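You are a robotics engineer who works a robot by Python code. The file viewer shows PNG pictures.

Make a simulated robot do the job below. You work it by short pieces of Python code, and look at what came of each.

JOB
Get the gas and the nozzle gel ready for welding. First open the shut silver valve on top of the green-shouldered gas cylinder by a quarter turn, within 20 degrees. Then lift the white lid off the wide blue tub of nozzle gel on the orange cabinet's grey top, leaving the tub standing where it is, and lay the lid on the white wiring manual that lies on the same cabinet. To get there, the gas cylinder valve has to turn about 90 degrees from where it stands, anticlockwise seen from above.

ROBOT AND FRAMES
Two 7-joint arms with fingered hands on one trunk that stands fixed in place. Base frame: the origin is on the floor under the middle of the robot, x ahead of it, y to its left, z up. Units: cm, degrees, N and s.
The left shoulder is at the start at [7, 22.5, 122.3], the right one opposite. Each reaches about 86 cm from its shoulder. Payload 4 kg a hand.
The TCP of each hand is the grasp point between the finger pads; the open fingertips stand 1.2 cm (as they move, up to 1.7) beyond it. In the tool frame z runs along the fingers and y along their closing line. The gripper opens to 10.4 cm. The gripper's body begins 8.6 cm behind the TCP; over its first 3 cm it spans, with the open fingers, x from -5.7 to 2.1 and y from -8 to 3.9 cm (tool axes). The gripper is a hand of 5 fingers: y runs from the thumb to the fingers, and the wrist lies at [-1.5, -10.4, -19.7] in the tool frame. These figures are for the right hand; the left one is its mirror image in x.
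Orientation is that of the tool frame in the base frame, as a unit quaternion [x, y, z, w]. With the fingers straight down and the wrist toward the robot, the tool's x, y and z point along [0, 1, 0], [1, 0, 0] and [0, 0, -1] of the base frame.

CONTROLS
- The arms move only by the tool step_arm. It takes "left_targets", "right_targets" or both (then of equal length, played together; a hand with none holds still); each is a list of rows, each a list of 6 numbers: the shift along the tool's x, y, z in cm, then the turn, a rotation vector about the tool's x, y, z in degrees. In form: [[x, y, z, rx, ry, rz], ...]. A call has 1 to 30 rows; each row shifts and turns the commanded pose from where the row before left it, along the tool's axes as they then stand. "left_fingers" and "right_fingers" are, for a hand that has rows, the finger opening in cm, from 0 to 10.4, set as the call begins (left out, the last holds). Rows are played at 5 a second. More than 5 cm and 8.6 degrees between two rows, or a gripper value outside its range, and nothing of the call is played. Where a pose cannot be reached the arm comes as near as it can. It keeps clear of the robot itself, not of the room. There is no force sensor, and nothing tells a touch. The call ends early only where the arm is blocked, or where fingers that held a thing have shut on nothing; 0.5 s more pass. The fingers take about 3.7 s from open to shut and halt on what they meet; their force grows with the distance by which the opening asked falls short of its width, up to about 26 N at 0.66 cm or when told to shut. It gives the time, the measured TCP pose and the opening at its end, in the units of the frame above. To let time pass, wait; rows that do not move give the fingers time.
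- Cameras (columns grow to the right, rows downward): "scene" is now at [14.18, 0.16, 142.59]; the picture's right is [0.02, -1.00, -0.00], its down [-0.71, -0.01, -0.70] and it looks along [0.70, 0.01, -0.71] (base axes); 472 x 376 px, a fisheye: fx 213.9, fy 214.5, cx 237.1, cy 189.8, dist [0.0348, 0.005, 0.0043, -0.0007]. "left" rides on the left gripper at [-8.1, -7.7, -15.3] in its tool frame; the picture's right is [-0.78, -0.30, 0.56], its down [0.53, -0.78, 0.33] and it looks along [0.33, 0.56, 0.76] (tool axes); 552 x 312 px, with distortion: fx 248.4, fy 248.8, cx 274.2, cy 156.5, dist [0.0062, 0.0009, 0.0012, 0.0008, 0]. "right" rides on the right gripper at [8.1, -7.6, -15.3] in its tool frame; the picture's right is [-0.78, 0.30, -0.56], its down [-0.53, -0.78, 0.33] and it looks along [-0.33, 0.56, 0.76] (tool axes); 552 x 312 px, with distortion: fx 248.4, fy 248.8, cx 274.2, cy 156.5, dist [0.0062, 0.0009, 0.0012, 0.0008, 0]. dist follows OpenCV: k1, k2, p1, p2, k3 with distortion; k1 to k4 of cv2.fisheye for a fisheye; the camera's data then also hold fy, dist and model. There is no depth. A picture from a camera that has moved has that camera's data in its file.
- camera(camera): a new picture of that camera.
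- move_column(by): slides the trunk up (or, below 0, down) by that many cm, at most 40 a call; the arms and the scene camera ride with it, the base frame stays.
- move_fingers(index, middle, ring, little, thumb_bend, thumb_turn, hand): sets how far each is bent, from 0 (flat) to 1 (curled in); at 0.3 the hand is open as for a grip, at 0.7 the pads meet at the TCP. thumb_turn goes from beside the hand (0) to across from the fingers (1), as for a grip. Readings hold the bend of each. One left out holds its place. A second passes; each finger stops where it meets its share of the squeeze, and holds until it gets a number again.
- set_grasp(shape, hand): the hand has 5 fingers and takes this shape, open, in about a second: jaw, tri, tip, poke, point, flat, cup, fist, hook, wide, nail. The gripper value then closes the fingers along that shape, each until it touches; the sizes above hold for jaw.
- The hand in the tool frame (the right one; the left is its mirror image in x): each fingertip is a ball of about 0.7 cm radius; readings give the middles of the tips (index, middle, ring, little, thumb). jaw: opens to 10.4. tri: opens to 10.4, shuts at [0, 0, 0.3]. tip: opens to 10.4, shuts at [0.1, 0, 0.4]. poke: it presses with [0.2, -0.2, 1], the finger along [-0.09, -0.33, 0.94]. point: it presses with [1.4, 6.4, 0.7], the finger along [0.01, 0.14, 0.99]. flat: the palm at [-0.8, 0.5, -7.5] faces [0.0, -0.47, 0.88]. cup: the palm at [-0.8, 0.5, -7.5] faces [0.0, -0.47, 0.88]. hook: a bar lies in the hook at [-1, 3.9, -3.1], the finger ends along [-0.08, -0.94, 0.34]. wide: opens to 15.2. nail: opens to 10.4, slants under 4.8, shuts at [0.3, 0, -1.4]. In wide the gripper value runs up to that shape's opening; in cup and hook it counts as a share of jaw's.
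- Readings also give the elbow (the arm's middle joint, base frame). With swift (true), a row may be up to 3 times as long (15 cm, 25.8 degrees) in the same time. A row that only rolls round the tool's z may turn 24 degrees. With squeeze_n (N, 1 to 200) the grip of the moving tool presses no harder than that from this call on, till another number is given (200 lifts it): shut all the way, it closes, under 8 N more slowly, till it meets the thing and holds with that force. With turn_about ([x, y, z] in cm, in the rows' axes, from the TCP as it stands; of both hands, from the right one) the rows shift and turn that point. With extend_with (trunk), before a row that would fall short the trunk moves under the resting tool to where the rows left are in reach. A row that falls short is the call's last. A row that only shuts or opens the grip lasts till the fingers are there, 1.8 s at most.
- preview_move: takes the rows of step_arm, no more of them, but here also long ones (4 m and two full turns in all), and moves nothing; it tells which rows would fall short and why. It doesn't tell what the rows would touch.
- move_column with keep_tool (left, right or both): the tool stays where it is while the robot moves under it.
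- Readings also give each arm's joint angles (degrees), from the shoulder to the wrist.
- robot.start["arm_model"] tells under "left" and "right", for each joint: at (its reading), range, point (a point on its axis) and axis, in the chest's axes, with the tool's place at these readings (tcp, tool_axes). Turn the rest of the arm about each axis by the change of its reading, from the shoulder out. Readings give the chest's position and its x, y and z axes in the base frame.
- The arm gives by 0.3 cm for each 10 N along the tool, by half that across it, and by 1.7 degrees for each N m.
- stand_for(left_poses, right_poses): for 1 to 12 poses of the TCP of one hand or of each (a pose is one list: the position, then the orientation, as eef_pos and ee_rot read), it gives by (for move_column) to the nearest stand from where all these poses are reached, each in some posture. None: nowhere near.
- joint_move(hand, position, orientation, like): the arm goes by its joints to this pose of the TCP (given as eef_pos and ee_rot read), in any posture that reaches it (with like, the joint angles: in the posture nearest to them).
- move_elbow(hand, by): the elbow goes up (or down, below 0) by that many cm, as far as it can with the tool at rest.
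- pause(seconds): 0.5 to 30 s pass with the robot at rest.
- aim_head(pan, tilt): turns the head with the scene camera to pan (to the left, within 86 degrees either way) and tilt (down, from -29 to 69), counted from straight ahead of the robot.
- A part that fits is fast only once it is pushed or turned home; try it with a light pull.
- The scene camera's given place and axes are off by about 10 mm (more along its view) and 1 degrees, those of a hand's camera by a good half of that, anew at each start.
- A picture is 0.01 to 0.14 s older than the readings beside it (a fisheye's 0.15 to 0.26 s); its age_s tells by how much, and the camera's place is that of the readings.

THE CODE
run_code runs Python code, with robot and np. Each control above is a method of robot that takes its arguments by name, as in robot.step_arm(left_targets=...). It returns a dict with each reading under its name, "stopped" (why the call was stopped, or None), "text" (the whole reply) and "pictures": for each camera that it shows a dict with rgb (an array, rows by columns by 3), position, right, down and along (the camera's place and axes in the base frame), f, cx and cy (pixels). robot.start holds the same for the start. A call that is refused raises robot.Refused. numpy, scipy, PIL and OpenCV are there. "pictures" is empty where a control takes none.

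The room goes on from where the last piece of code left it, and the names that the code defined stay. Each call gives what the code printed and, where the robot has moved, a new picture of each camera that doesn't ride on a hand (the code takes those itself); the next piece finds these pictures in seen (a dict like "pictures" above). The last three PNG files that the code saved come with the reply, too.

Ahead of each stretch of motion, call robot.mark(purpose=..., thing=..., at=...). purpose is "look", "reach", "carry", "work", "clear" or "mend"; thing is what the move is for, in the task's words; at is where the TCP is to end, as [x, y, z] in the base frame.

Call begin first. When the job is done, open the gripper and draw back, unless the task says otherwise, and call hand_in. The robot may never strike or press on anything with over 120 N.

Request:
begin()

```text
The code runs in /workdir/runs/start0.
time_s: 0.0
left_eef_pos: [50.65, 9.18, 118.22]
left_ee_rot: [0.707, 0.707, 0.0, 0.0]
left_width: 10.37
left_shape: jaw
left_bend: [0.3, 0.3, 0.3, 0.3, 0.3, 0.97]
left_fingertips: [[-0.64, 5.9, 0.37], [1.11, 5.87, 0.34], [2.87, 6.04, -0.03], [4.29, 5.75, -1.89], [-0.03, -5.91, 0.18]]
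left_joint angles: [89.4, 30.3, -59.0, 113.3, 62.9, -109.8, 69.2]
left_elbow: [36.27, 37.93, 123.3]
right_eef_pos: [39.78, -29.51, 126.85]
right_ee_rot: [0.708, 0.706, 0.001, 0.001]
right_width: 10.36
right_shape: jaw
right_bend: [0.3, 0.3, 0.3, 0.3, 0.3, 0.97]
right_fingertips: [[0.56, 5.84, 0.26], [-1.07, 5.87, 0.4], [-2.9, 5.98, -0.04], [-4.34, 5.7, -1.93], [0.01, -5.9, 0.2]]
right_joint angles: [9.5, 121.2, 26.3, 123.2, 111.0, -71.5, 44.3]
right_elbow: [5.81, -50.03, 140.02]
trunk travel left (down, up): [-71.8, 22.2]
chest position: [-0.04, -0.04, 122.28]
chest axes: [[1.0, 0.0, -0.0002], [0.0, 1.0, 0.0001], [0.0002, -0.0001, 1.0]]
head pan, tilt: [1.1, 45.4]
at 0 s; pictures: scene
```

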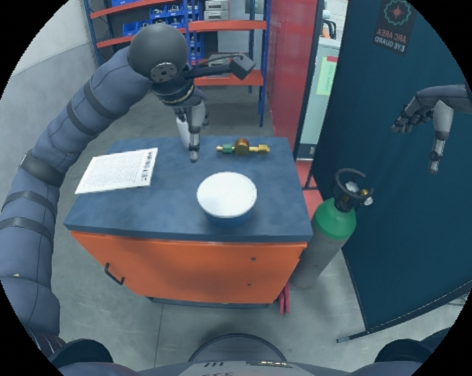

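```python
import numpy as np, cv2, json
from PIL import Image
print(robot.start.keys())
print(robot.start['arm_model'])
def save(p,name,s=3,crop=None):
    im=Image.fromarray(p['rgb'])
    if crop: im=im.crop(crop)
    im=im.resize((int(im.width*s),int(im.height*s)),Image.BICUBIC); im.save(name)
S0=robot.camera(camera='scene')['pictures']['scene']
print({k:v for k,v in S0.items() if k!='rgb'})
L0=robot.camera(camera='left')['pictures']['left']
R0=robot.camera(camera='right')['pictures']['right']
print({k:v for k,v in R0.items() if k!='rgb'})
print({k:v for k,v in L0.items() if k!='rgb'})
save(S0,'s.png',3);save(L0,'l.png',2);save(R0,'r.png',2)
```

```text
dict_keys(['stopped', 'text', 'time_s', 'left_eef_pos', 'left_ee_rot', 'left_width', 'left_shape', 'left_bend', 'left_fingertips', 'left_joint angles', 'left_elbow', 'right_eef_pos', 'right_ee_rot', 'right_width', 'right_shape', 'right_bend', 'right_fingertips', 'right_joint angles', 'right_elbow', 'trunk travel left (down, up)', 'chest position', 'chest axes', 'head pan, tilt', 'pictures', 'arm_model'])
{'left': {'at': [89.36, 30.35, -59.03, 113.27, 62.91, -109.84, 69.2], 'range': [[-66.0, 170.0], [-23.0, 147.0], [-147.0, 147.0], [2.0, 144.0], [-164.0, 164.0], [-115.0, 115.0], [-172.0, 172.0]], 'point': [[6.98, 15.51, 0.01], [6.98, 22.51, 0.01], [15.52, 27.51, -0.09], [36.34, 37.7, 0.71], [38.88, 29.32, 5.78], [40.2, 10.79, 15.73], [43.51, 10.79, 11.34]], 'axis': [[0.0, -1.0, 0.0001], [0.0111, 0.0001, 0.9999], [-0.8629, -0.5052, 0.0096], [0.2505, -0.4442, -0.8602], [-0.0623, 0.8793, -0.4722], [-0.746, -0.3553, -0.5632], [-0.6025, -0.0002, 0.7981]], 'slides': [False, False, False, False, False, False, False], 'tcp': [50.66, 9.29, -3.99], 'tool_axes': [[-0.0002, 1.0, 0.0001], [1.0, 0.0002, 0.0009], [0.0009, 0.0001, -1.0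]]}, 'right': {'at': [9.48, 121.15, 26.33, 123.24, 111.02, -71.53, 44.3], 'range': [[-66.0, 170.0], [-23.0, 147.0], [-147.0, 147.0], [2.0, 144.0], [-164.0, 164.0], [-115.0, 115.0], [-172.0, 172.0]], 'point': [[6.98, -15.49, 0.01], [6.98, -22.49, 0.01], [6.14, -30.96, 5.06], [5.81, -50.27, 17.89], [13.85, -44.89, 20.88], [29.31, -30.96, 24.18], [32.63, -30.96, 19.8]], 'axis': [[0.0, -1.0, 0.0001], [-0.9863, 0.0, -0.1649], [-0.0853, -0.8557, 0.5103], [-0.5639, 0.4637, 0.6833], [0.7338, 0.661, 0.1569], [0.556, -0.717, 0.4205], [0.6028, -0.0005, -0.7979]], 'slides': [False, False, False, False, False, False, False], 'tcp': [39.78, -29.46, 4.47], 'tool_axes': [[0.0017, 1.0, 0.0006], [1.0, -0.0017, 0.0012], [0.0012, 0.0006, -1.0]]}}
{'position': array([ 14.18,   0.16, 142.59]), 'right': array([ 1.920e-02, -9.998e-01, -1.000e-04]), 'down': array([-0.7119, -0.0136, -0.7022]), 'along': array([ 0.7021,  0.0136, -0.712 ]), 'f': 213.9, 'cx': 237.1, 'cy': 189.8, 'fy': 214.5, 'dist': array([ 0.0348,  0.005 ,  0.0043, -0.0007]), 'model': 'fisheye', 'age_s': 0.166}
{'position': array([ 32.13, -21.32, 142.11]), 'right': array([ 0.2933, -0.7765,  0.5578]), 'down': array([-0.7771, -0.5334, -0.334 ]), 'along': array([ 0.5569, -0.3356, -0.7598]), 'f': 248.4, 'cx': 274.2, 'cy': 156.5, 'fy': 248.8, 'dist': array([0.0062, 0.0009, 0.0012, 0.0008, 0.    ]), 'model': 'radial', 'age_s': 0.019}
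{'position': array([ 43.06,   1.08, 133.59]), 'right': array([-0.2961, -0.7762, -0.5566]), 'down': array([-0.7768,  0.5347, -0.3324]), 'along': array([ 0.5556,  0.334 , -0.7614]), 'f': 248.4, 'cx': 274.2, 'cy': 156.5, 'fy': 248.8, 'dist': array([0.0062, 0.0009, 0.0012, 0.0008, 0.    ]), 'model': 'radial', 'age_s': 0.05}
at 0 s; pictures: s.png, l.png, r.png
```

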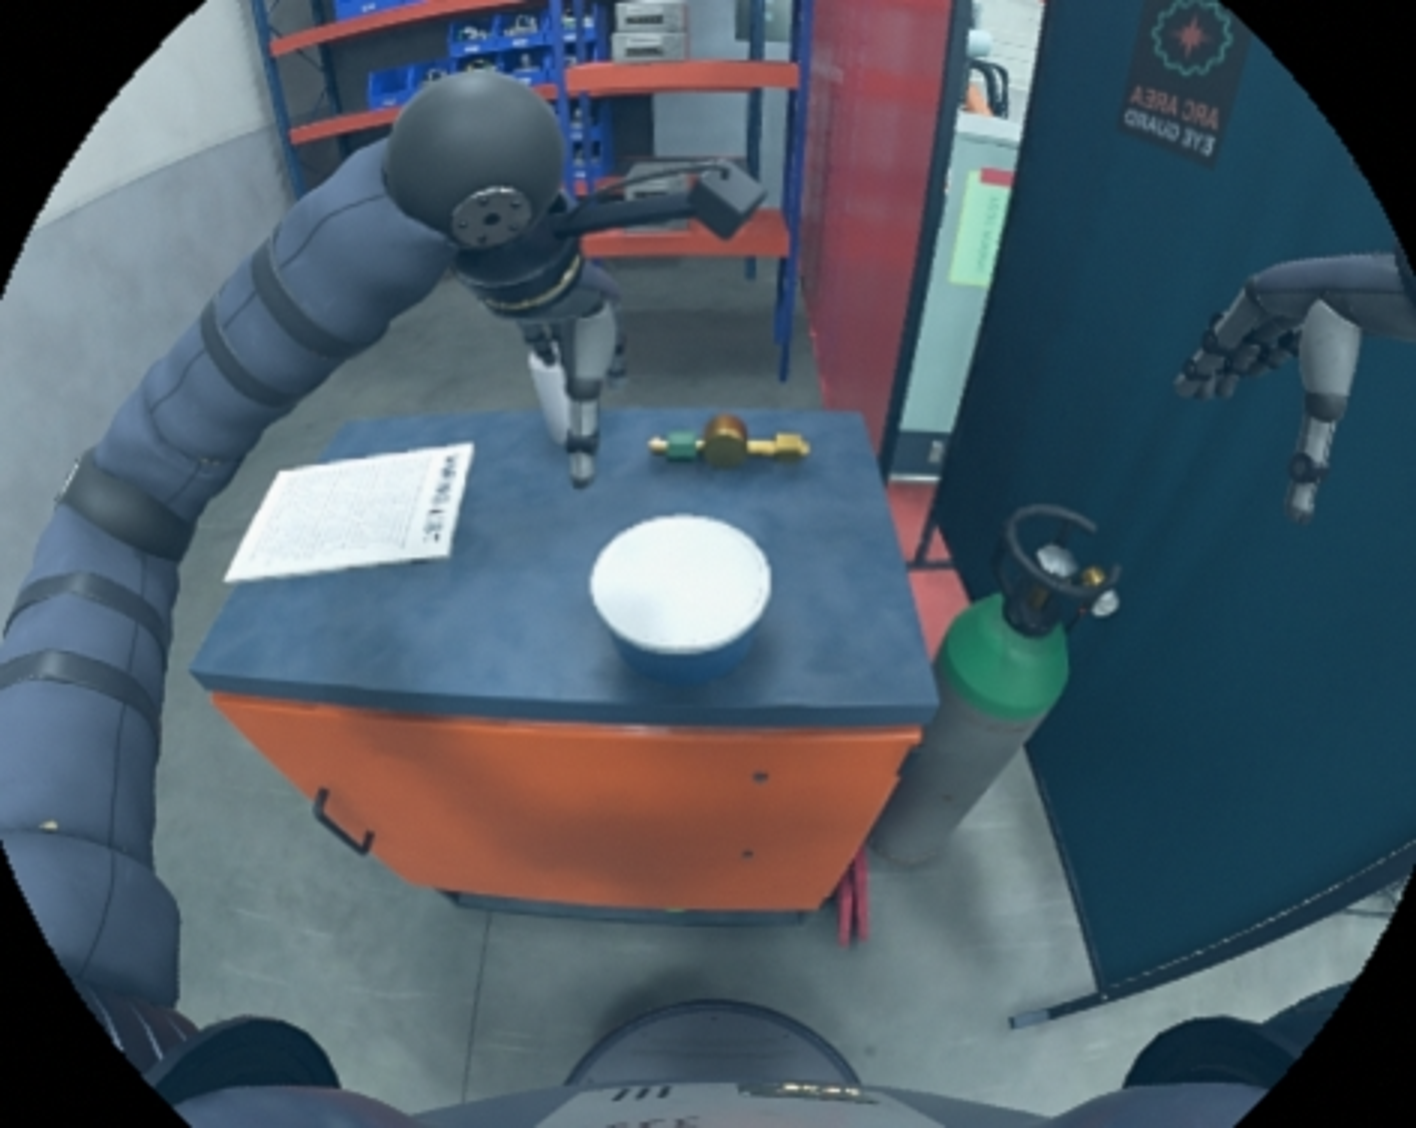

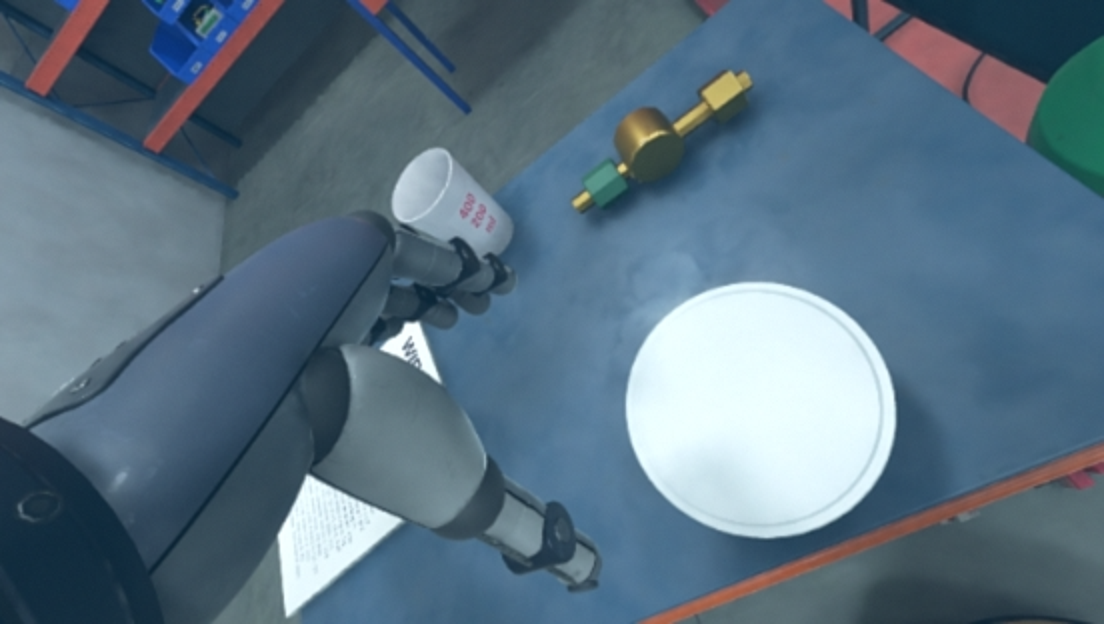

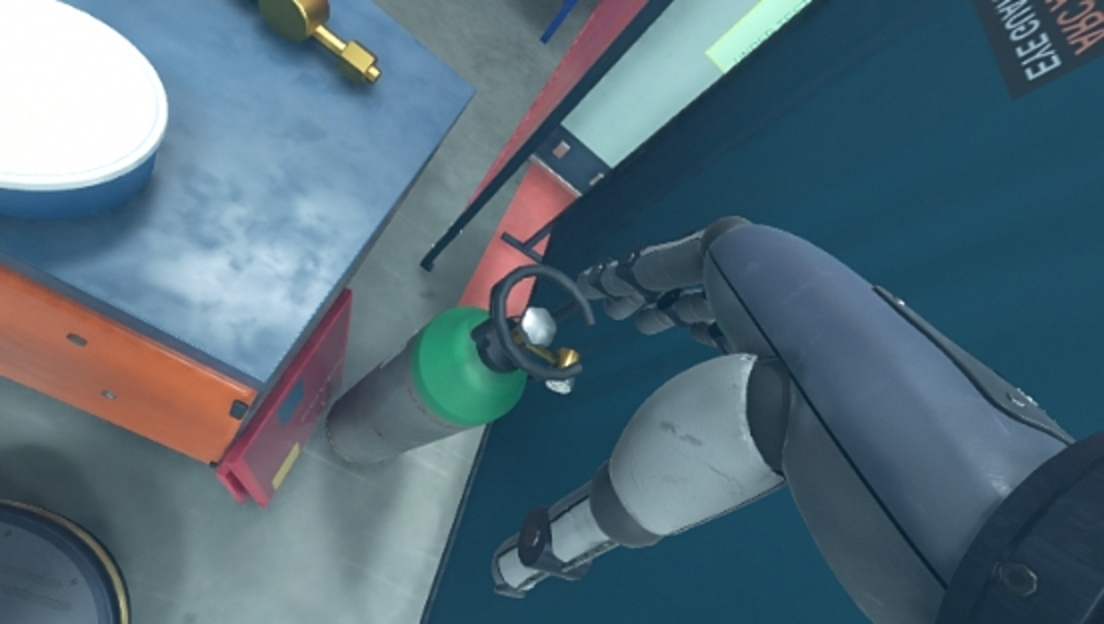

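```python
from scipy.spatial.transform import Rotation as Rot
def avgpic(c,n=6):
    ps=[robot.camera(camera=c)['pictures'][c] for i in range(n)]
    p=dict(ps[-1]); p['rgb']=np.mean([q['rgb'].astype(float) for q in ps],0).round().astype(np.uint8); return p
def KD(p):
    return np.array([[p['f'],0,p['cx']],[0,p['fy'],p['cy']],[0,0,1.]]),np.array(p['dist'],float)
def RM(p): return np.array([p['right'],p['down'],p['along']],float)
def ray(p,u,v):
    K,D=KD(p); pt=np.array([[[u,v]]],float)
    n=(cv2.fisheye.undistortPoints(pt,K,D) if p['model']=='fisheye' else cv2.undistortPoints(pt,K,D))[0,0]
    d=np.array([n[0],n[1],1.])@RM(p); return np.array(p['position'],float),d/np.linalg.norm(d)
def proj(p,X):
    X=np.atleast_2d(np.array(X,float)); K,D=KD(p); c=(X-p['position'])@RM(p).T
    if p['model']=='fisheye': return cv2.fisheye.projectPoints(c[:,None,:],np.zeros(3),np.zeros(3),K,D)[0][:,0]
    return cv2.projectPoints(c,np.zeros(3),np.zeros(3),K,D)[0][:,0]
def tri(*obs):
    A=np.zeros((3,3));b=np.zeros(3);rs=[]
    for p,u,v in obs:
        o,d=ray(p,u,v);M=np.eye(3)-np.outer(d,d);A+=M;b+=M@o;rs.append((o,M))
    X=np.linalg.solve(A,b);return X.round(2),[round(np.linalg.norm(M@(X-o)),2) for o,M in rs]
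def onz(p,u,v,z):
    o,d=ray(p,u,v);return o+d*(z-o[2])/d[2]
S0=avgpic('scene');L0=avgpic('left');R0=avgpic('right')
save(S0,'s.png',12,(310,155,390,235));save(R0,'r.png',12,(225,120,315,210));save(S0,'s2.png',7,(160,120,310,250))
```

```text
at 0 s; pictures: s.png, r.png, s2.png
```

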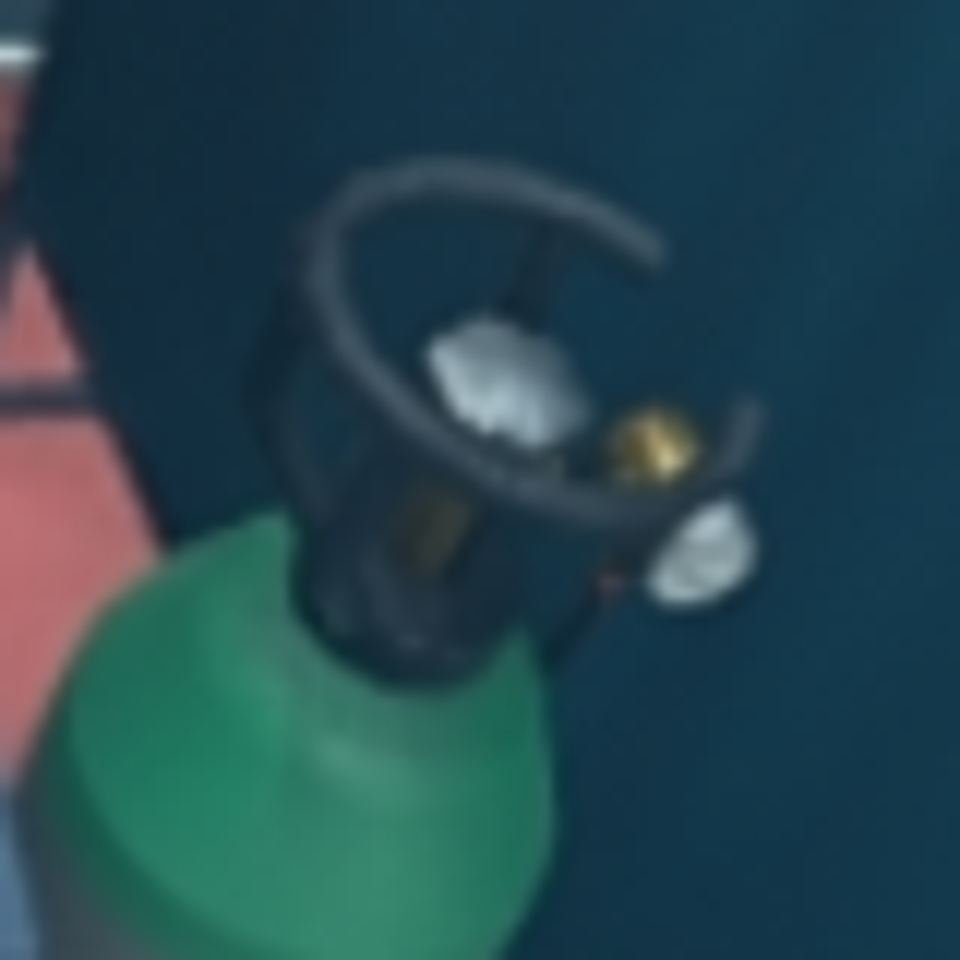

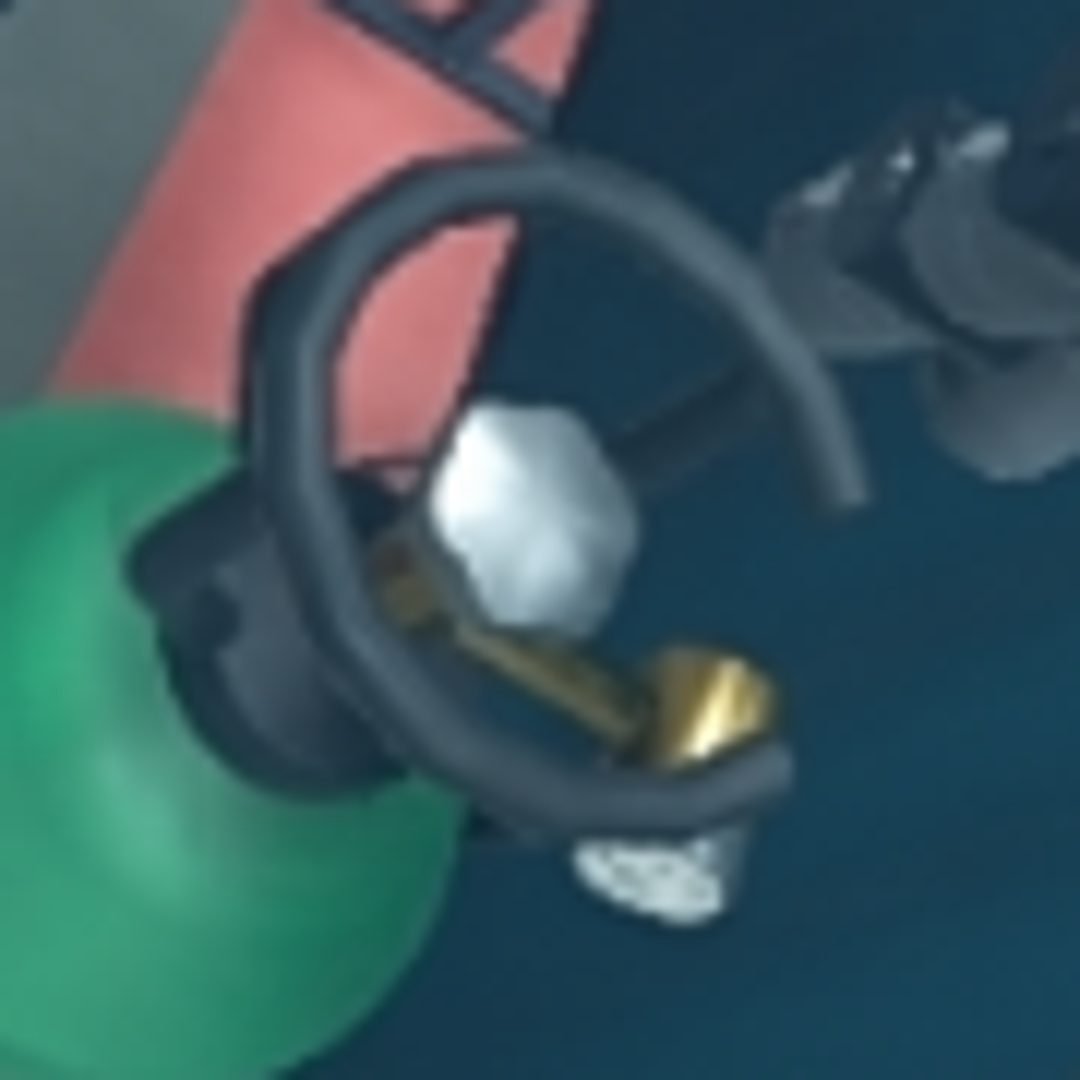

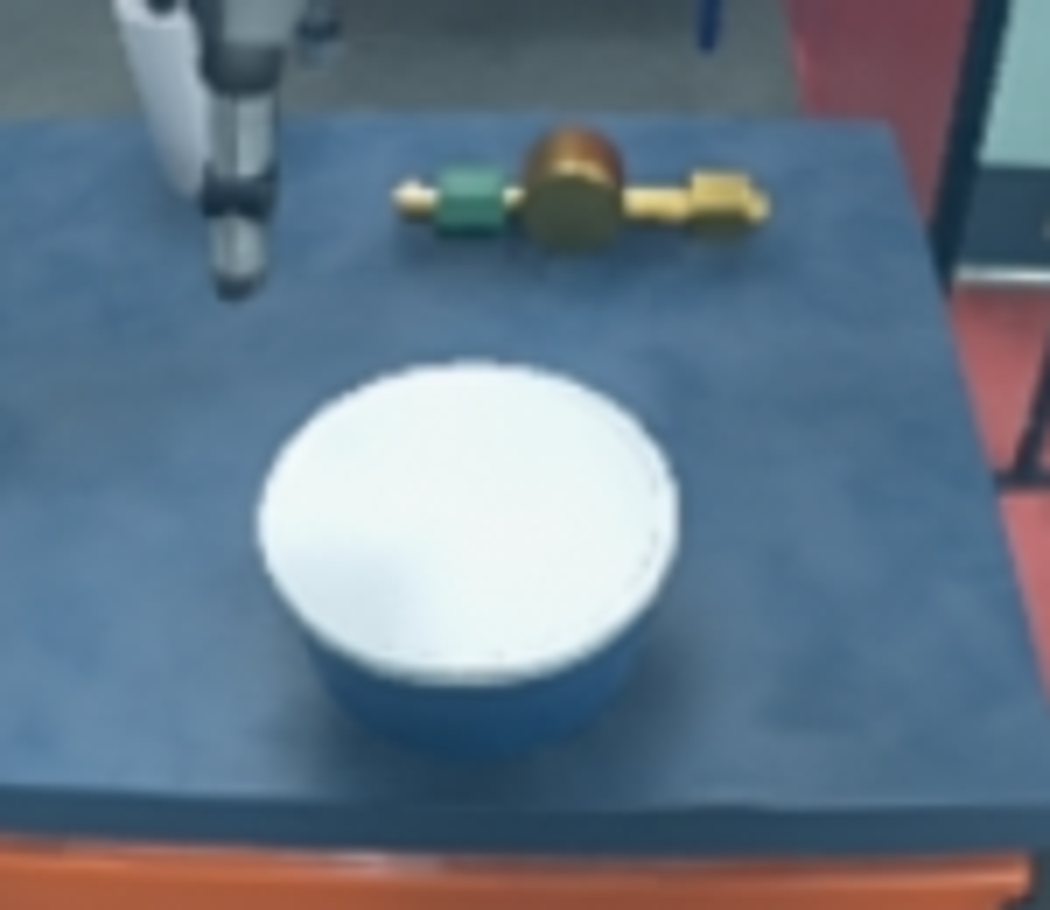

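```python
def c2(x,y,s,o): return (o[0]+(x)/s-0.5,o[1]+(y)/s-0.5)
s=lambda x,y:(S0,)+c2(x,y,12,(310,155)); r=lambda x,y:(R0,)+c2(x,y,12,(225,120))
print('knob',tri(s(507,378),r(535,515)))
print('ring end far',tri(s(660,258),r(838,505)))
print('ring end near',tri(s(750,402),r(785,765)))
print('brass',tri(s(655,445),r(712,705)))
print('gauge',tri(s(700,560),r(650,880)))
S=lambda x,y:(S0,)+c2(x,y,3,(0,0)); R=lambda x,y:(R0,)+c2(x,y,2,(0,0)); L=lambda x,y:(L0,)+c2(x,y,2,(0,0))
print('corner far right',tri(S(861,411),R(475,92)))
print('corner near right',tri(S(938,703),R(263,384)))
print('reg tip',tri(S(808,449),R(377,75),L(748,79)))
print('reg tip',tri(S(808,449),L(748,79)),tri(R(377,75),L(748,79)))
print('reg nut',tri(S(789,446),R(357,60),L(724,92)))
print('reg tip2',tri(S(650,445),L(575,205)))
print('lid',tri(S(681,583),L(761,409)))
def lidcont(p,seed,thr=190):
    g=p['rgb'].min(2); m=(g>thr).astype(np.uint8)
    big=cv2.resize(p['rgb'][:,:,0],None,fx=4,fy=4,interpolation=cv2.INTER_CUBIC)
    m=(big>thr).astype(np.uint8)
    n,lab=cv2.connectedComponents(m); mm=(lab==lab[seed[1]*4,seed[0]*4]).astype(np.uint8)
    c=max(cv2.findContours(mm,cv2.RETR_EXTERNAL,cv2.CHAIN_APPROX_NONE)[0],key=len)[:,0].astype(float)
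    c=(c+.5)/4-.5
    H,W=g.shape
    return c[(c[:,0]>1)&(c[:,1]>1)&(c[:,0]<W-2)&(c[:,1]<H-2)]
def fitc(P):
    A=np.c_[2*P[:,:2],np.ones(len(P))];b=(P[:,:2]**2).sum(1);x=np.linalg.lstsq(A,b,rcond=None)[0]
    r=np.sqrt(x[2]+x[0]**2+x[1]**2);return x[:2].round(2),round(r,2),round(np.std(np.linalg.norm(P[:,:2]-x[:2],axis=1)),3)
cs={'S':(S0,lidcont(S0,(227,194),160)),'L':(L0,lidcont(L0,(380,205),160)),'R':(R0,lidcont(R0,(30,50),170))}
for z in [94,96,98,100,102,104]:
    print(z,[ (k,fitc(np.array([onz(p,u,v,z) for u,v in c[::8]]))) for k,(p,c) in cs.items()])
save(R0,'r.png',8,(0,0,130,130));save(L0,'l.png',6,(300,125,470,285))
```

```text
knob (array([ 68.14, -43.11,  90.19]), [np.float64(0.62), np.float64(0.62)])
ring end far (array([ 70.81, -48.75,  93.28]), [np.float64(0.51), np.float64(0.51)])
ring end near (array([ 64.22, -49.34,  93.25]), [np.float64(0.61), np.float64(0.61)])
brass (array([ 68.7 , -50.71,  86.76]), [np.float64(0.59), np.float64(0.59)])
gauge (array([ 64.08, -50.89,  86.12]), [np.float64(0.63), np.float64(0.63)])
corner far right (array([ 90.53, -19.53,  96.03]), [np.float64(0.99), np.float64(0.99)])
corner near right (array([ 43.94, -19.53,  95.73]), [np.float64(0.42), np.float64(0.42)])
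reg tip (array([ 79.92, -10.02,  96.6 ]), [np.float64(0.91), np.float64(0.39), np.float64(0.99)])
reg tip (array([76.3 , -9.05, 99.75]), [np.float64(0.78), np.float64(0.78)]) (array([81.76, -9.85, 94.21]), [np.float64(0.28), np.float64(0.28)])
reg nut (array([79.51, -7.63, 97.24]), [np.float64(0.89), np.float64(0.54), np.float64(0.81)])
reg tip2 (array([ 74.81,   8.74, 101.44]), [np.float64(0.27), np.float64(0.27)])
lid (array([ 50.96,   3.79, 103.84]), [np.float64(0.26), np.float64(0.26)])
94 [('S', (array([61.24,  4.47]), np.float64(9.57), np.float64(0.123))), ('L', (array([54.95,  5.91]), np.float64(9.68), np.float64(0.043))), ('R', (array([56.31,  8.42]), np.float64(9.66), np.float64(0.064)))]
96 [('S', (array([59.3 ,  4.29]), np.float64(9.18), np.float64(0.118))), ('L', (array([54.35,  5.67]), np.float64(9.19), np.float64(0.041))), ('R', (array([55.3 ,  7.18]), np.float64(9.25), np.float64(0.061)))]
98 [('S', (array([57.36,  4.12]), np.float64(8.79), np.float64(0.113))), ('L', (array([53.75,  5.42]), np.float64(8.7), np.float64(0.039))), ('R', (array([54.3 ,  5.95]), np.float64(8.85), np.float64(0.058)))]
100 [('S', (array([55.43,  3.94]), np.float64(8.39), np.float64(0.108))), ('L', (array([53.15,  5.18]), np.float64(8.21), np.float64(0.037))), ('R', (array([53.29,  4.71]), np.float64(8.45), np.float64(0.056)))]
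102 [('S', (array([53.49,  3.76]), np.float64(8.0), np.float64(0.103))), ('L', (array([52.55,  4.94]), np.float64(7.72), np.float64(0.034))), ('R', (array([52.29,  3.47]), np.float64(8.05), np.float64(0.053)))]
104 [('S', (array([51.55,  3.58]), np.float64(7.6), np.float64(0.098))), ('L', (array([51.95,  4.69]), np.float64(7.23), np.float64(0.032))), ('R', (array([51.28,  2.24]), np.float64(7.65), np.float64(0.05)))]
at 0 s; pictures: r.png, l.png
```

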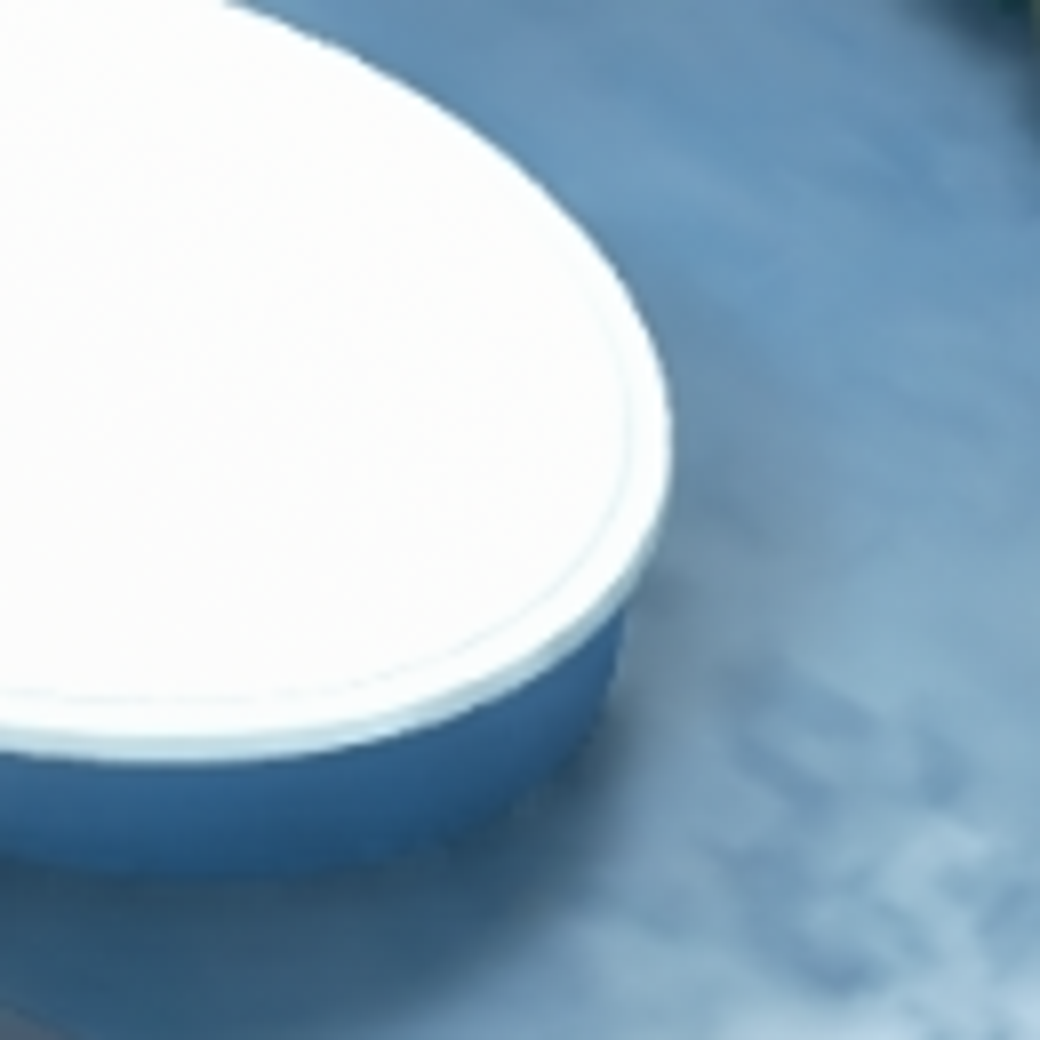

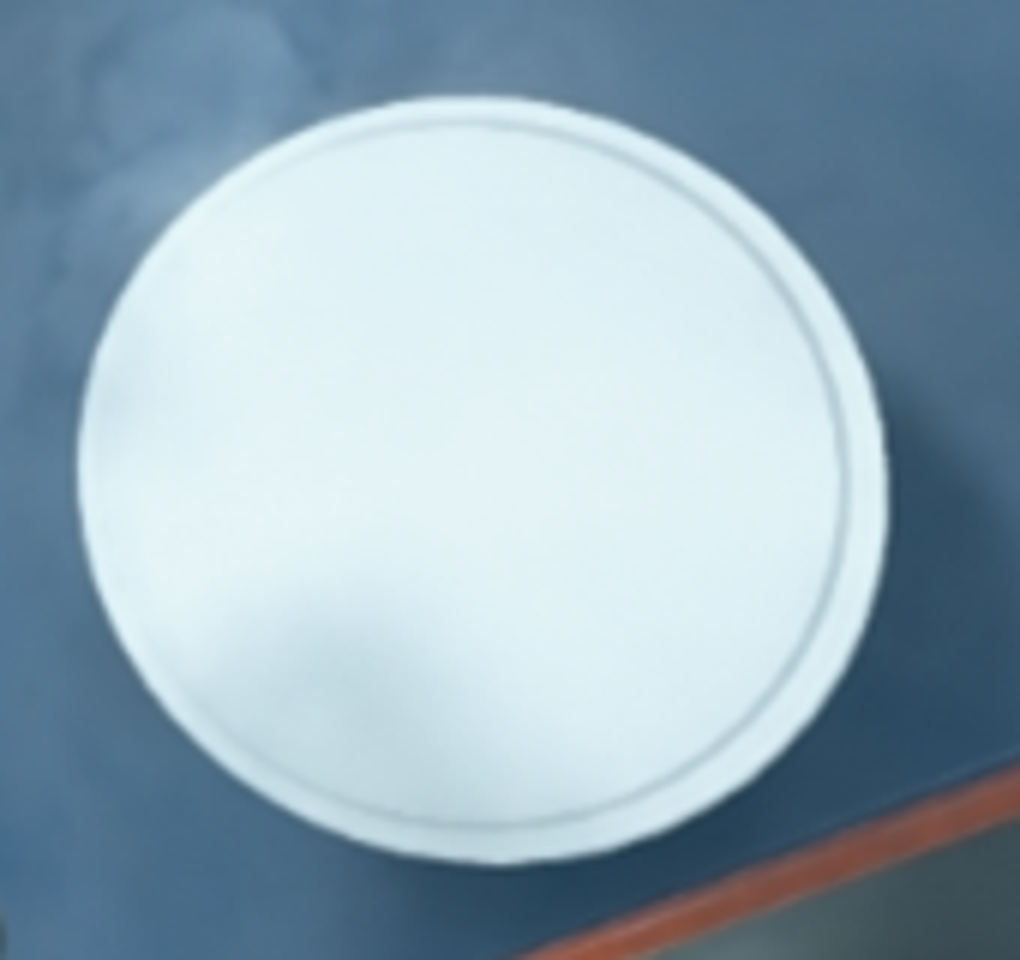

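```python
from PIL import ImageDraw
st=robot.start
def pose(st,h): return np.array(st[h+'_eef_pos'],float),Rot.from_quat(st[h+'_ee_rot'])
def tips(st,h):
    p,R_=pose(st,h); return p+R_.apply(np.array(st[h+'_fingertips'],float))
def draw(p,name,s,crop=None,balls=(),lines=(),rad=0.7):
    im=Image.fromarray(p['rgb']); o=np.zeros(2)
    if crop: im=im.crop(crop);o=np.array(crop[:2])
    im=im.resize((int(im.width*s),int(im.height*s)),Image.BICUBIC);d=ImageDraw.Draw(im)
    for X in balls:
        u=(proj(p,X)[0]+.5-o)*s; rr=rad*p['f']/np.linalg.norm(X-p['position'])*s
        d.ellipse([u[0]-rr,u[1]-rr,u[0]+rr,u[1]+rr],outline=(255,0,0))
    cols=[(255,255,0),(255,0,255),(0,255,0),(255,0,0),(0,255,255)]
    for i,Ln in enumerate(lines):
        u=(proj(p,Ln)+.5-o)*s; d.line([tuple(a) for a in u],fill=cols[i%5])
    im.save(name)
draw(S0,'s.png',3,balls=list(tips(st,'left'))+list(tips(st,'right')))
draw(L0,'l.png',4,(130,80,360,312),balls=tips(st,'left'));draw(R0,'r.png',4,(210,80,440,312),balls=tips(st,'right'))
for q in [S(1100,995),S(1012,1022),S(1416,850),S(900,868),R(428,268),R(425,615),R(490,425)]:
    print(q[1:],onz(*q,0).round(1),onz(*q,10).round(1))
for q in [S(226,581),S(449,558),S(472,444),S(279,473),S(190,668),S(348,421)]:
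    print(onz(*q,96).round(1))
```

```text
(366.1666666666667, 331.1666666666667) [ 24.8 -85.4   0. ] [ 24.1 -79.4  10. ]
(336.8333333333333, 340.1666666666667) [ 22.5 -62.9   0. ] [ 21.9 -58.5  10. ]
(471.5, 282.8333333333333) [  37.8 -217.5    0. ] [  36.1 -202.2   10. ]
(299.5, 288.8333333333333) [ 60.5 -41.7   0. ] [ 57.3 -38.8  10. ]
(213.5, 133.5) [123.6 -37.2   0. ] [117.2 -36.   10. ]
(212.0, 307.0) [ 34.2 -81.1   0. ] [ 34.  -76.9  10. ]
(244.5, 212.0) [ 87.1 -78.4   0. ] [ 83.3 -74.4  10. ]
[57.3 60.  96. ]
[61.6 30.  96. ]
[83.6 34.2 96. ]
[78.8 64.2 96. ]
[44.3 57.4 96. ]
[91.6 58.3 96. ]
at 0 s; pictures: s.png, l.png, r.png
```

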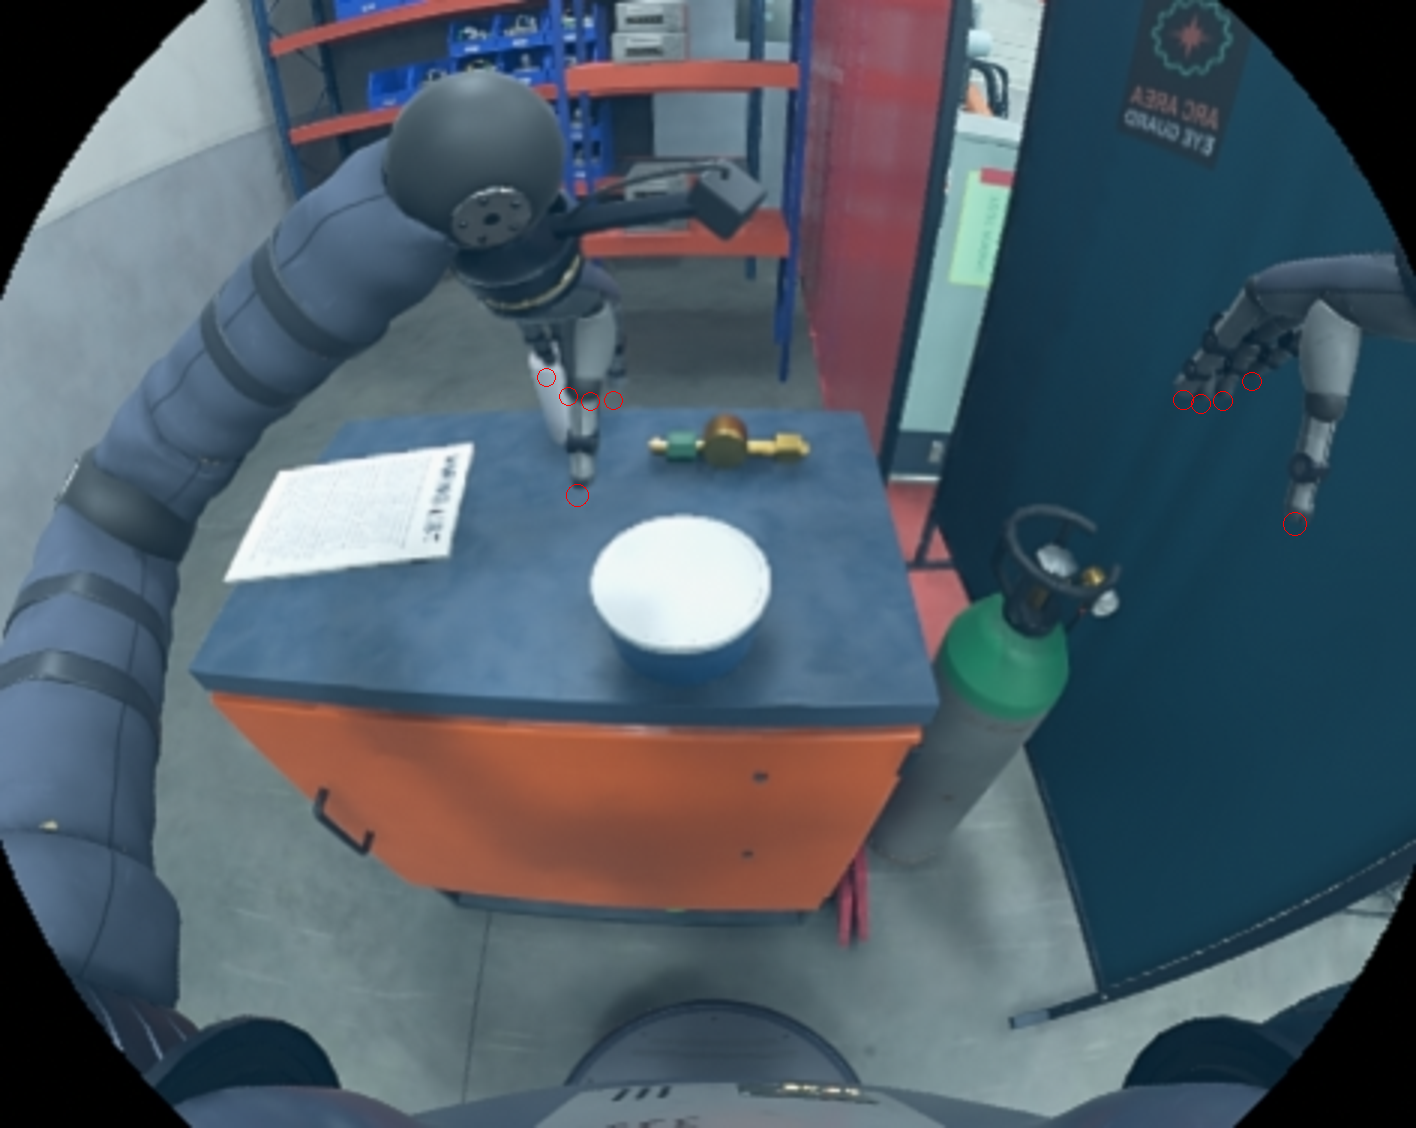

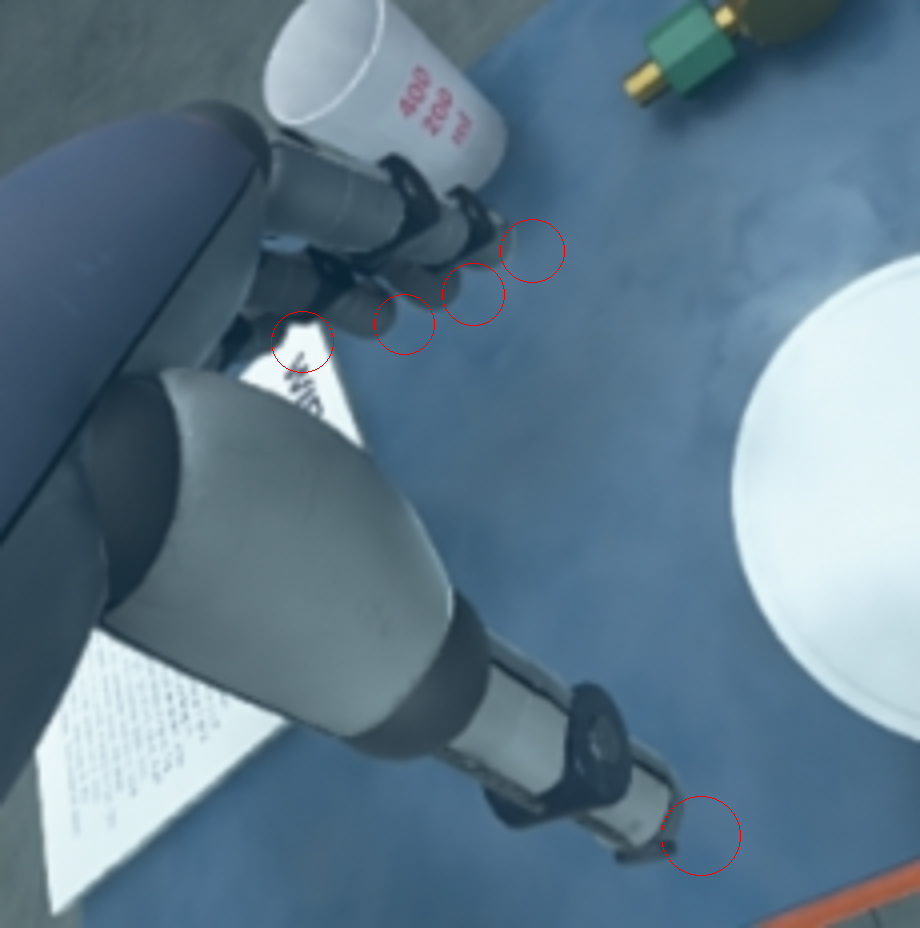

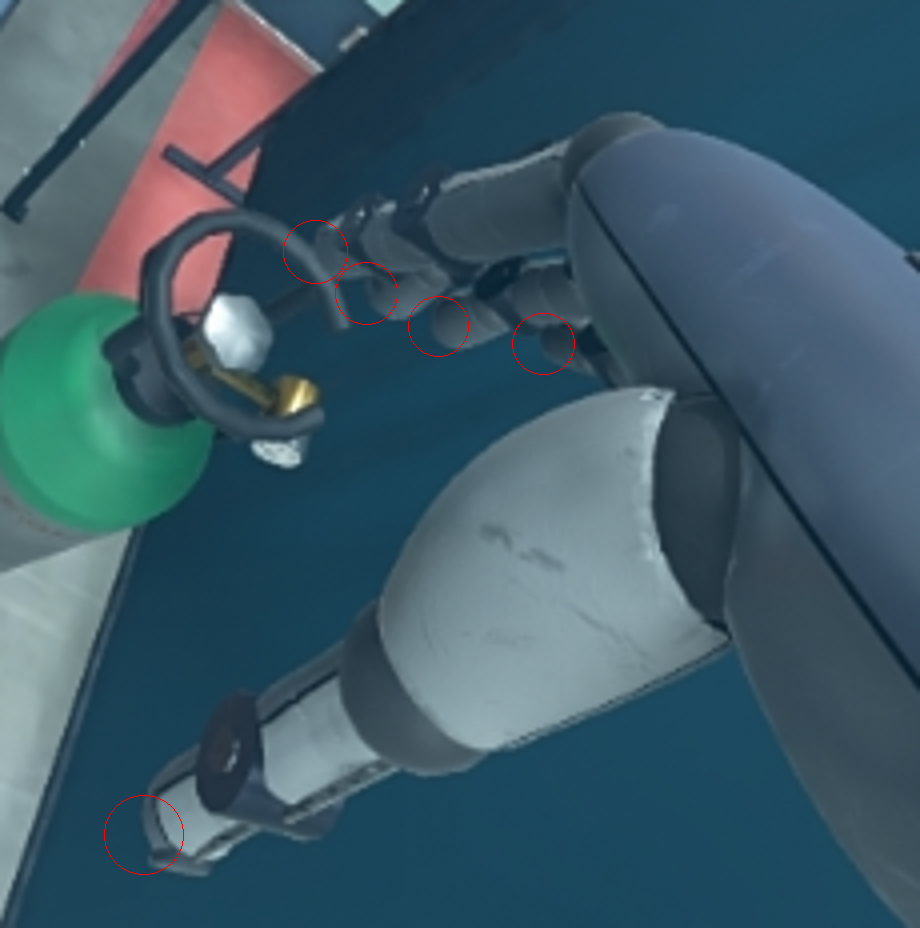

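```python
RD=Rot.from_matrix(np.array([[0,1,0],[1,0,0],[0,0,-1.]]).T)
def Rz(a): return Rot.from_euler('z',a,degrees=True)
def down(phi): return Rz(phi)*RD
def rows_from(poses):
    out=[]
    for (p0,r0),(p1,r1) in zip(poses[:-1],poses[1:]):
        out.append([float(x) for x in np.r_[r0.inv().apply(np.array(p1,float)-p0),(r0.inv()*r1).as_rotvec(degrees=True)]])
    return out
def seg(a,b,dl=3.5,da=7,n=None,ease=False):
    p0,r0=a;p1,r1=b;p0=np.array(p0,float);p1=np.array(p1,float);rv=(r0.inv()*r1).as_rotvec(degrees=True)
    n=n or max(1,int(np.ceil(max(np.linalg.norm(p1-p0)/dl,np.linalg.norm(rv)/da)*(1.3 if ease else 1))))
    ts=np.arange(1,n+1)/n
    if ease: ts=0.5*ts+0.5*(1-np.cos(np.pi*ts))/2
    return [(p0+(p1-p0)*t,r0*Rot.from_rotvec(rv*t,degrees=True)) for t in ts]
def path(a,*ws,**k):
    ps=[a]
    for w in ws: ps+=seg(ps[-1],w,**k)
    return ps
a=pose(st,'right')
for phi in [-90,-70,-45,-20,0]:
    ps=[a,(np.array([68,-43,103.]),down(phi)),(np.array([68,-43,89.]),down(phi)),(np.array([68,-43,89.]),down(phi+50)),(np.array([68,-43,89.]),down(phi+100)),(np.array([68,-43,103.]),down(phi+100))]
    print(phi,robot.preview_move(right_targets=rows_from(ps))['text'])
```

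```text
-90 right hand would fall short: row 1, 2, 3, 4, 5 (row 1: joint 1, 2 at its end (1 is at the shoulder); short by 3.4 cm and 8.0 degrees; another posture of the arm reaches the last pose; with extend_with the robot looks for a place from which the rows are in reach)
right fingertips at the last pose, as now bent (base frame): [[73.6, -41.3, 102.6], [74.0, -43.0, 102.5], [74.3, -44.6, 102.9], [74.4, -46.2, 104.8], [62.2, -43.9, 102.7]]
-70 right hand would fall short: row 1, 2, 3, 4, 5 (row 1: joint 1, 2 at its end (1 is at the shoulder); short by 0.5 cm and 1.0 degrees; another posture of the arm reaches the last pose; with extend_with the robot looks for a place from which the rows are in reach)
right fingertips at the last pose, as now bent (base frame): [[72.7, -39.5, 102.6], [73.7, -40.9, 102.5], [74.5, -42.4, 102.9], [75.1, -43.8, 104.8], [62.9, -45.9, 102.7]]
-45 right hand would fall short: row 2, 3, 4, 5 (row 2: joint 1, 2 at its end (1 is at the shoulder); short by 6.6 cm and 0.0 degrees; another posture of the arm reaches the last pose; with extend_with the robot looks for a place from which the rows are in reach)
right fingertips at the last pose, as now bent (base frame): [[70.8, -37.8, 102.6], [72.3, -38.7, 102.5], [73.7, -39.7, 102.9], [74.8, -40.7, 104.8], [64.6, -47.8, 102.7]]
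-20 right hand would fall short: row 2, 3, 4, 5 (row 2: joint 1, 2 at its end (1 is at the shoulder); short by 3.6 cm and 0.0 degrees; no clear posture reaches the last pose from here; it does with the tool turned by [-5.0, -30.0, 0.0] degrees about the base axes; with extend_with the robot looks for a place from which the rows are in reach)
right fingertips at the last pose, as now bent (base frame): [[68.4, -37.1, 102.6], [70.1, -37.3, 102.5], [71.8, -37.6, 102.9], [73.2, -38.0, 104.8], [67.0, -48.7, 102.7]]
0 right hand would fall short: row 2, 3, 4, 5 (row 2: joint 1, 2, 5 at its end (1 is at the shoulder); short by 4.1 cm and 0.0 degrees; no clear posture reaches the last pose from here; with extend_with the robot looks for a place from which the rows are in reach)
right fingertips at the last pose, as now bent (base frame): [[66.4, -37.3, 102.6], [68.0, -36.9, 102.5], [69.7, -36.6, 102.9], [71.2, -36.6, 104.8], [69.0, -48.7, 102.7]]
at 0 s; pictures: scene
```

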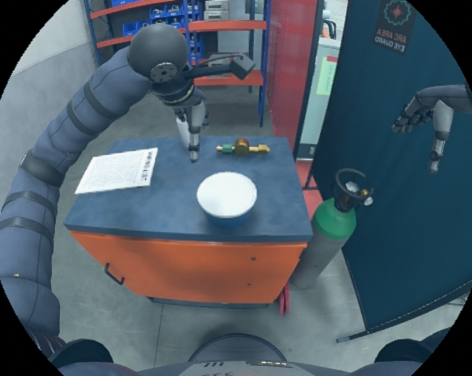

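```python
from scipy.optimize import least_squares
AM=robot.start['arm_model']
chest=np.array(st['chest position'],float)
def fk(h,q,ch=None,full=False):
    m=AM[h];R_=np.eye(3);t=np.zeros(3);pts=[]
    ch=chest if ch is None else ch
    for i in range(7):
        ax=np.array(m['axis'][i]);ax=ax/np.linalg.norm(ax);pt=np.array(m['point'][i])
        pts.append(R_@pt+t+ch)
        Ri=cv2.Rodrigues(ax*np.radians(q[i]-m['at'][i]))[0]
        t=t+R_@(pt-Ri@pt);R_=R_@Ri
    p=R_@np.array(m['tcp'])+t+ch;Rt=Rot.from_matrix(R_@np.array(m['tool_axes']).T)
    return (p,Rt,np.array(pts)) if full else (p,Rt)
def ik(h,P,q0,w=0.003,ch=None,qref=None):
    rg=np.array(AM[h]['range']);qref=np.array(q0 if qref is None else qref,float)
    def f(q):
        p,R_=fk(h,q,ch);return np.r_[p-P[0],(R_*P[1].inv()).as_rotvec(degrees=True)*0.5,w*(q-qref)]
    s_=least_squares(f,np.clip(q0,rg[:,0]+1,rg[:,1]-1),bounds=(rg[:,0],rg[:,1]),max_nfev=60)
    return s_.x,np.linalg.norm(s_.fun[:6])
print(fk('right',st['right_joint angles'],full=True)[2].round(1))
rng=np.random.default_rng(0);rg=np.array(AM['right']['range'])
for phi in [-100,-70,-45,-20,0,20,45]:
    sols=[]
    for k in range(14):
        q0=rng.uniform(rg[:,0],rg[:,1]);q,e=ik('right',(np.array([68,-43,89.]),down(phi)),q0,w=0.001)
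        if e<0.1: sols.append(q)
    sols.sort(key=lambda q:-np.min(np.minimum(q-rg[:,0],rg[:,1]-q)))
    print(phi)
    for q in sols[:6]: print('  ',q.round(0),np.min(np.minimum(q-rg[:,0],rg[:,1]-q)).round(0),fk('right',q,full=True)[2][3].round(0))
```

```text
[[  6.9 -15.5 122.3]
 [  6.9 -22.5 122.3]
 [  6.1 -31.  127.3]
 [  5.8 -50.3 140.2]
 [ 13.8 -44.9 143.2]
 [ 29.3 -31.  146.5]
 [ 32.6 -31.  142.1]]
-100
   [ 72.   0.  59.  21. -92. -80.  87.] 19.0 [ 39. -24. 113.]
   [ 69.  14. -30.  21.  -4. -92.  97.] 19.0 [ 38. -30. 112.]
   [ 72.  18. -57.  21.  23. -91. 102.] 19.0 [ 38. -31. 113.]
   [  79.   -1.   96.   21. -130.  -74.   90.] 19.0 [ 39. -24. 116.]
   [  76.   -1.   79.   21. -113.  -76.   88.] 19.0 [ 39. -24. 114.]
   [  75.   19.  -77.   21. -139.   89.  -75.] 19.0 [ 38. -31. 115.]
-70
   [  89.   35. -118.   54. -113.   69.  -78.] 29.0 [ 35. -40. 121.]
   [ 50.  13.  -1.  54. -23. -86.  60.] 29.0 [ 33. -30. 103.]
   [ 53.  25. -29.  54.   2. -89.  74.] 26.0 [ 32. -36. 106.]
   [  93.   32. -130.   54.   75.  -64.  104.] 17.0 [ 36. -39. 123.]
   [  64.   34.  -61.   54. -152.   85.  -93.] 12.0 [ 33. -40. 111.]
   [  96.   -7.  138.   54.   13.   33. -115.] 9.0 [ 40. -20. 124.]
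-45
   [ 63.  44. -65.  65.  36. -71.  70.] 44.0 [ 30. -44. 111.]
   [ 52.  38. -43.  65.  23. -76.  60.] 39.0 [ 29. -42. 107.]
   [  87.   44. -112.   65.   58.  -57.   84.] 35.0 [ 32. -44. 120.]
   [  79.   46.  -97.   65. -129.   62. -100.] 35.0 [ 31. -45. 117.]
   [  94.  -11.  126.   65. -108.  -23.   -5.] 12.0 [ 40. -18. 123.]
   [  98.   39. -136.   65. -109.   47.  -90.] 11.0 [ 33. -42. 125.]
-20
   [ 41.  29. -10.  67.  19. -71.  17.] 44.0 [ 28. -38. 102.]
   [ 44.   7.  25.  67.  -9. -73.  -8.] 30.0 [ 31. -27. 100.]
   [  94.   47. -126.   67.   71.  -35.   59.] 21.0 [ 30. -46. 123.]
   [  95.   47. -127.   67.   72.  -35.   59.] 20.0 [ 31. -46. 123.]
   [  96.   47. -129.   67. -107.   34. -120.] 18.0 [ 31. -45. 123.]
   [  96.   46. -130.   67.   73.  -33.   60.] 17.0 [ 31. -45. 124.]
0
   [ 70.  53. -81.  62.  74. -42.  14.] 60.0 [ 27. -48. 115.]
   [ 43.  35. -16.  62.  40. -65.  -4.] 50.0 [ 27. -41. 104.]
   [ 42.  23.   6.  62.  23. -72. -16.] 43.0 [ 29. -36. 101.]
   [ 43.  19.  13.  62.  18. -74. -20.] 41.0 [ 29. -34. 101.]
   [ 93.  -2. 124.  62. 112.  47. 100.] 21.0 [ 40. -23. 123.]
   [  81.   52. -102.   62.  -96.   35. -164.] 8.0 [ 28. -48. 119.]
20
   [ 68.  50. -75.  52.  96. -46. -26.] 50.0 [ 28. -47. 114.]
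   [ 48.  34. -13.  52.  52. -68. -34.] 47.0 [ 29. -41. 105.]
   [ 54.  10.  40.  52.   5. -81. -58.] 33.0 [ 34. -30. 105.]
   [  82.   50. -103.   52.  -63.   37.  150.] 22.0 [ 29. -47. 119.]
   [  49.   18.   22.   52. -159.   79.  131.] 5.0 [ 32. -33. 103.]
   [ 62.   4.  62.  52. 164.  80. 111.] 0.0 [ 36. -26. 108.]
45
   [ 77.  39. -93.  25. 132. -61. -74.] 23.0 [ 33. -42. 116.]
   [ 73.  39. -77.  25. 118. -63. -72.] 23.0 [ 33. -42. 115.]
   [ 79.  16. 103.  25. -57. -77. -95.] 23.0 [ 38. -33. 116.]
   [ 72.  39. -74.  25. -64.  64. 108.] 23.0 [ 33. -42. 115.]
   [ 77.  39. -96.  25. -44.  60. 106.] 23.0 [ 33. -42. 116.]
   [ 72.  39. -73.  25. -66.  64. 108.] 23.0 [ 33. -42. 115.]
at 0 s; pictures: none, as the robot has not moved
```

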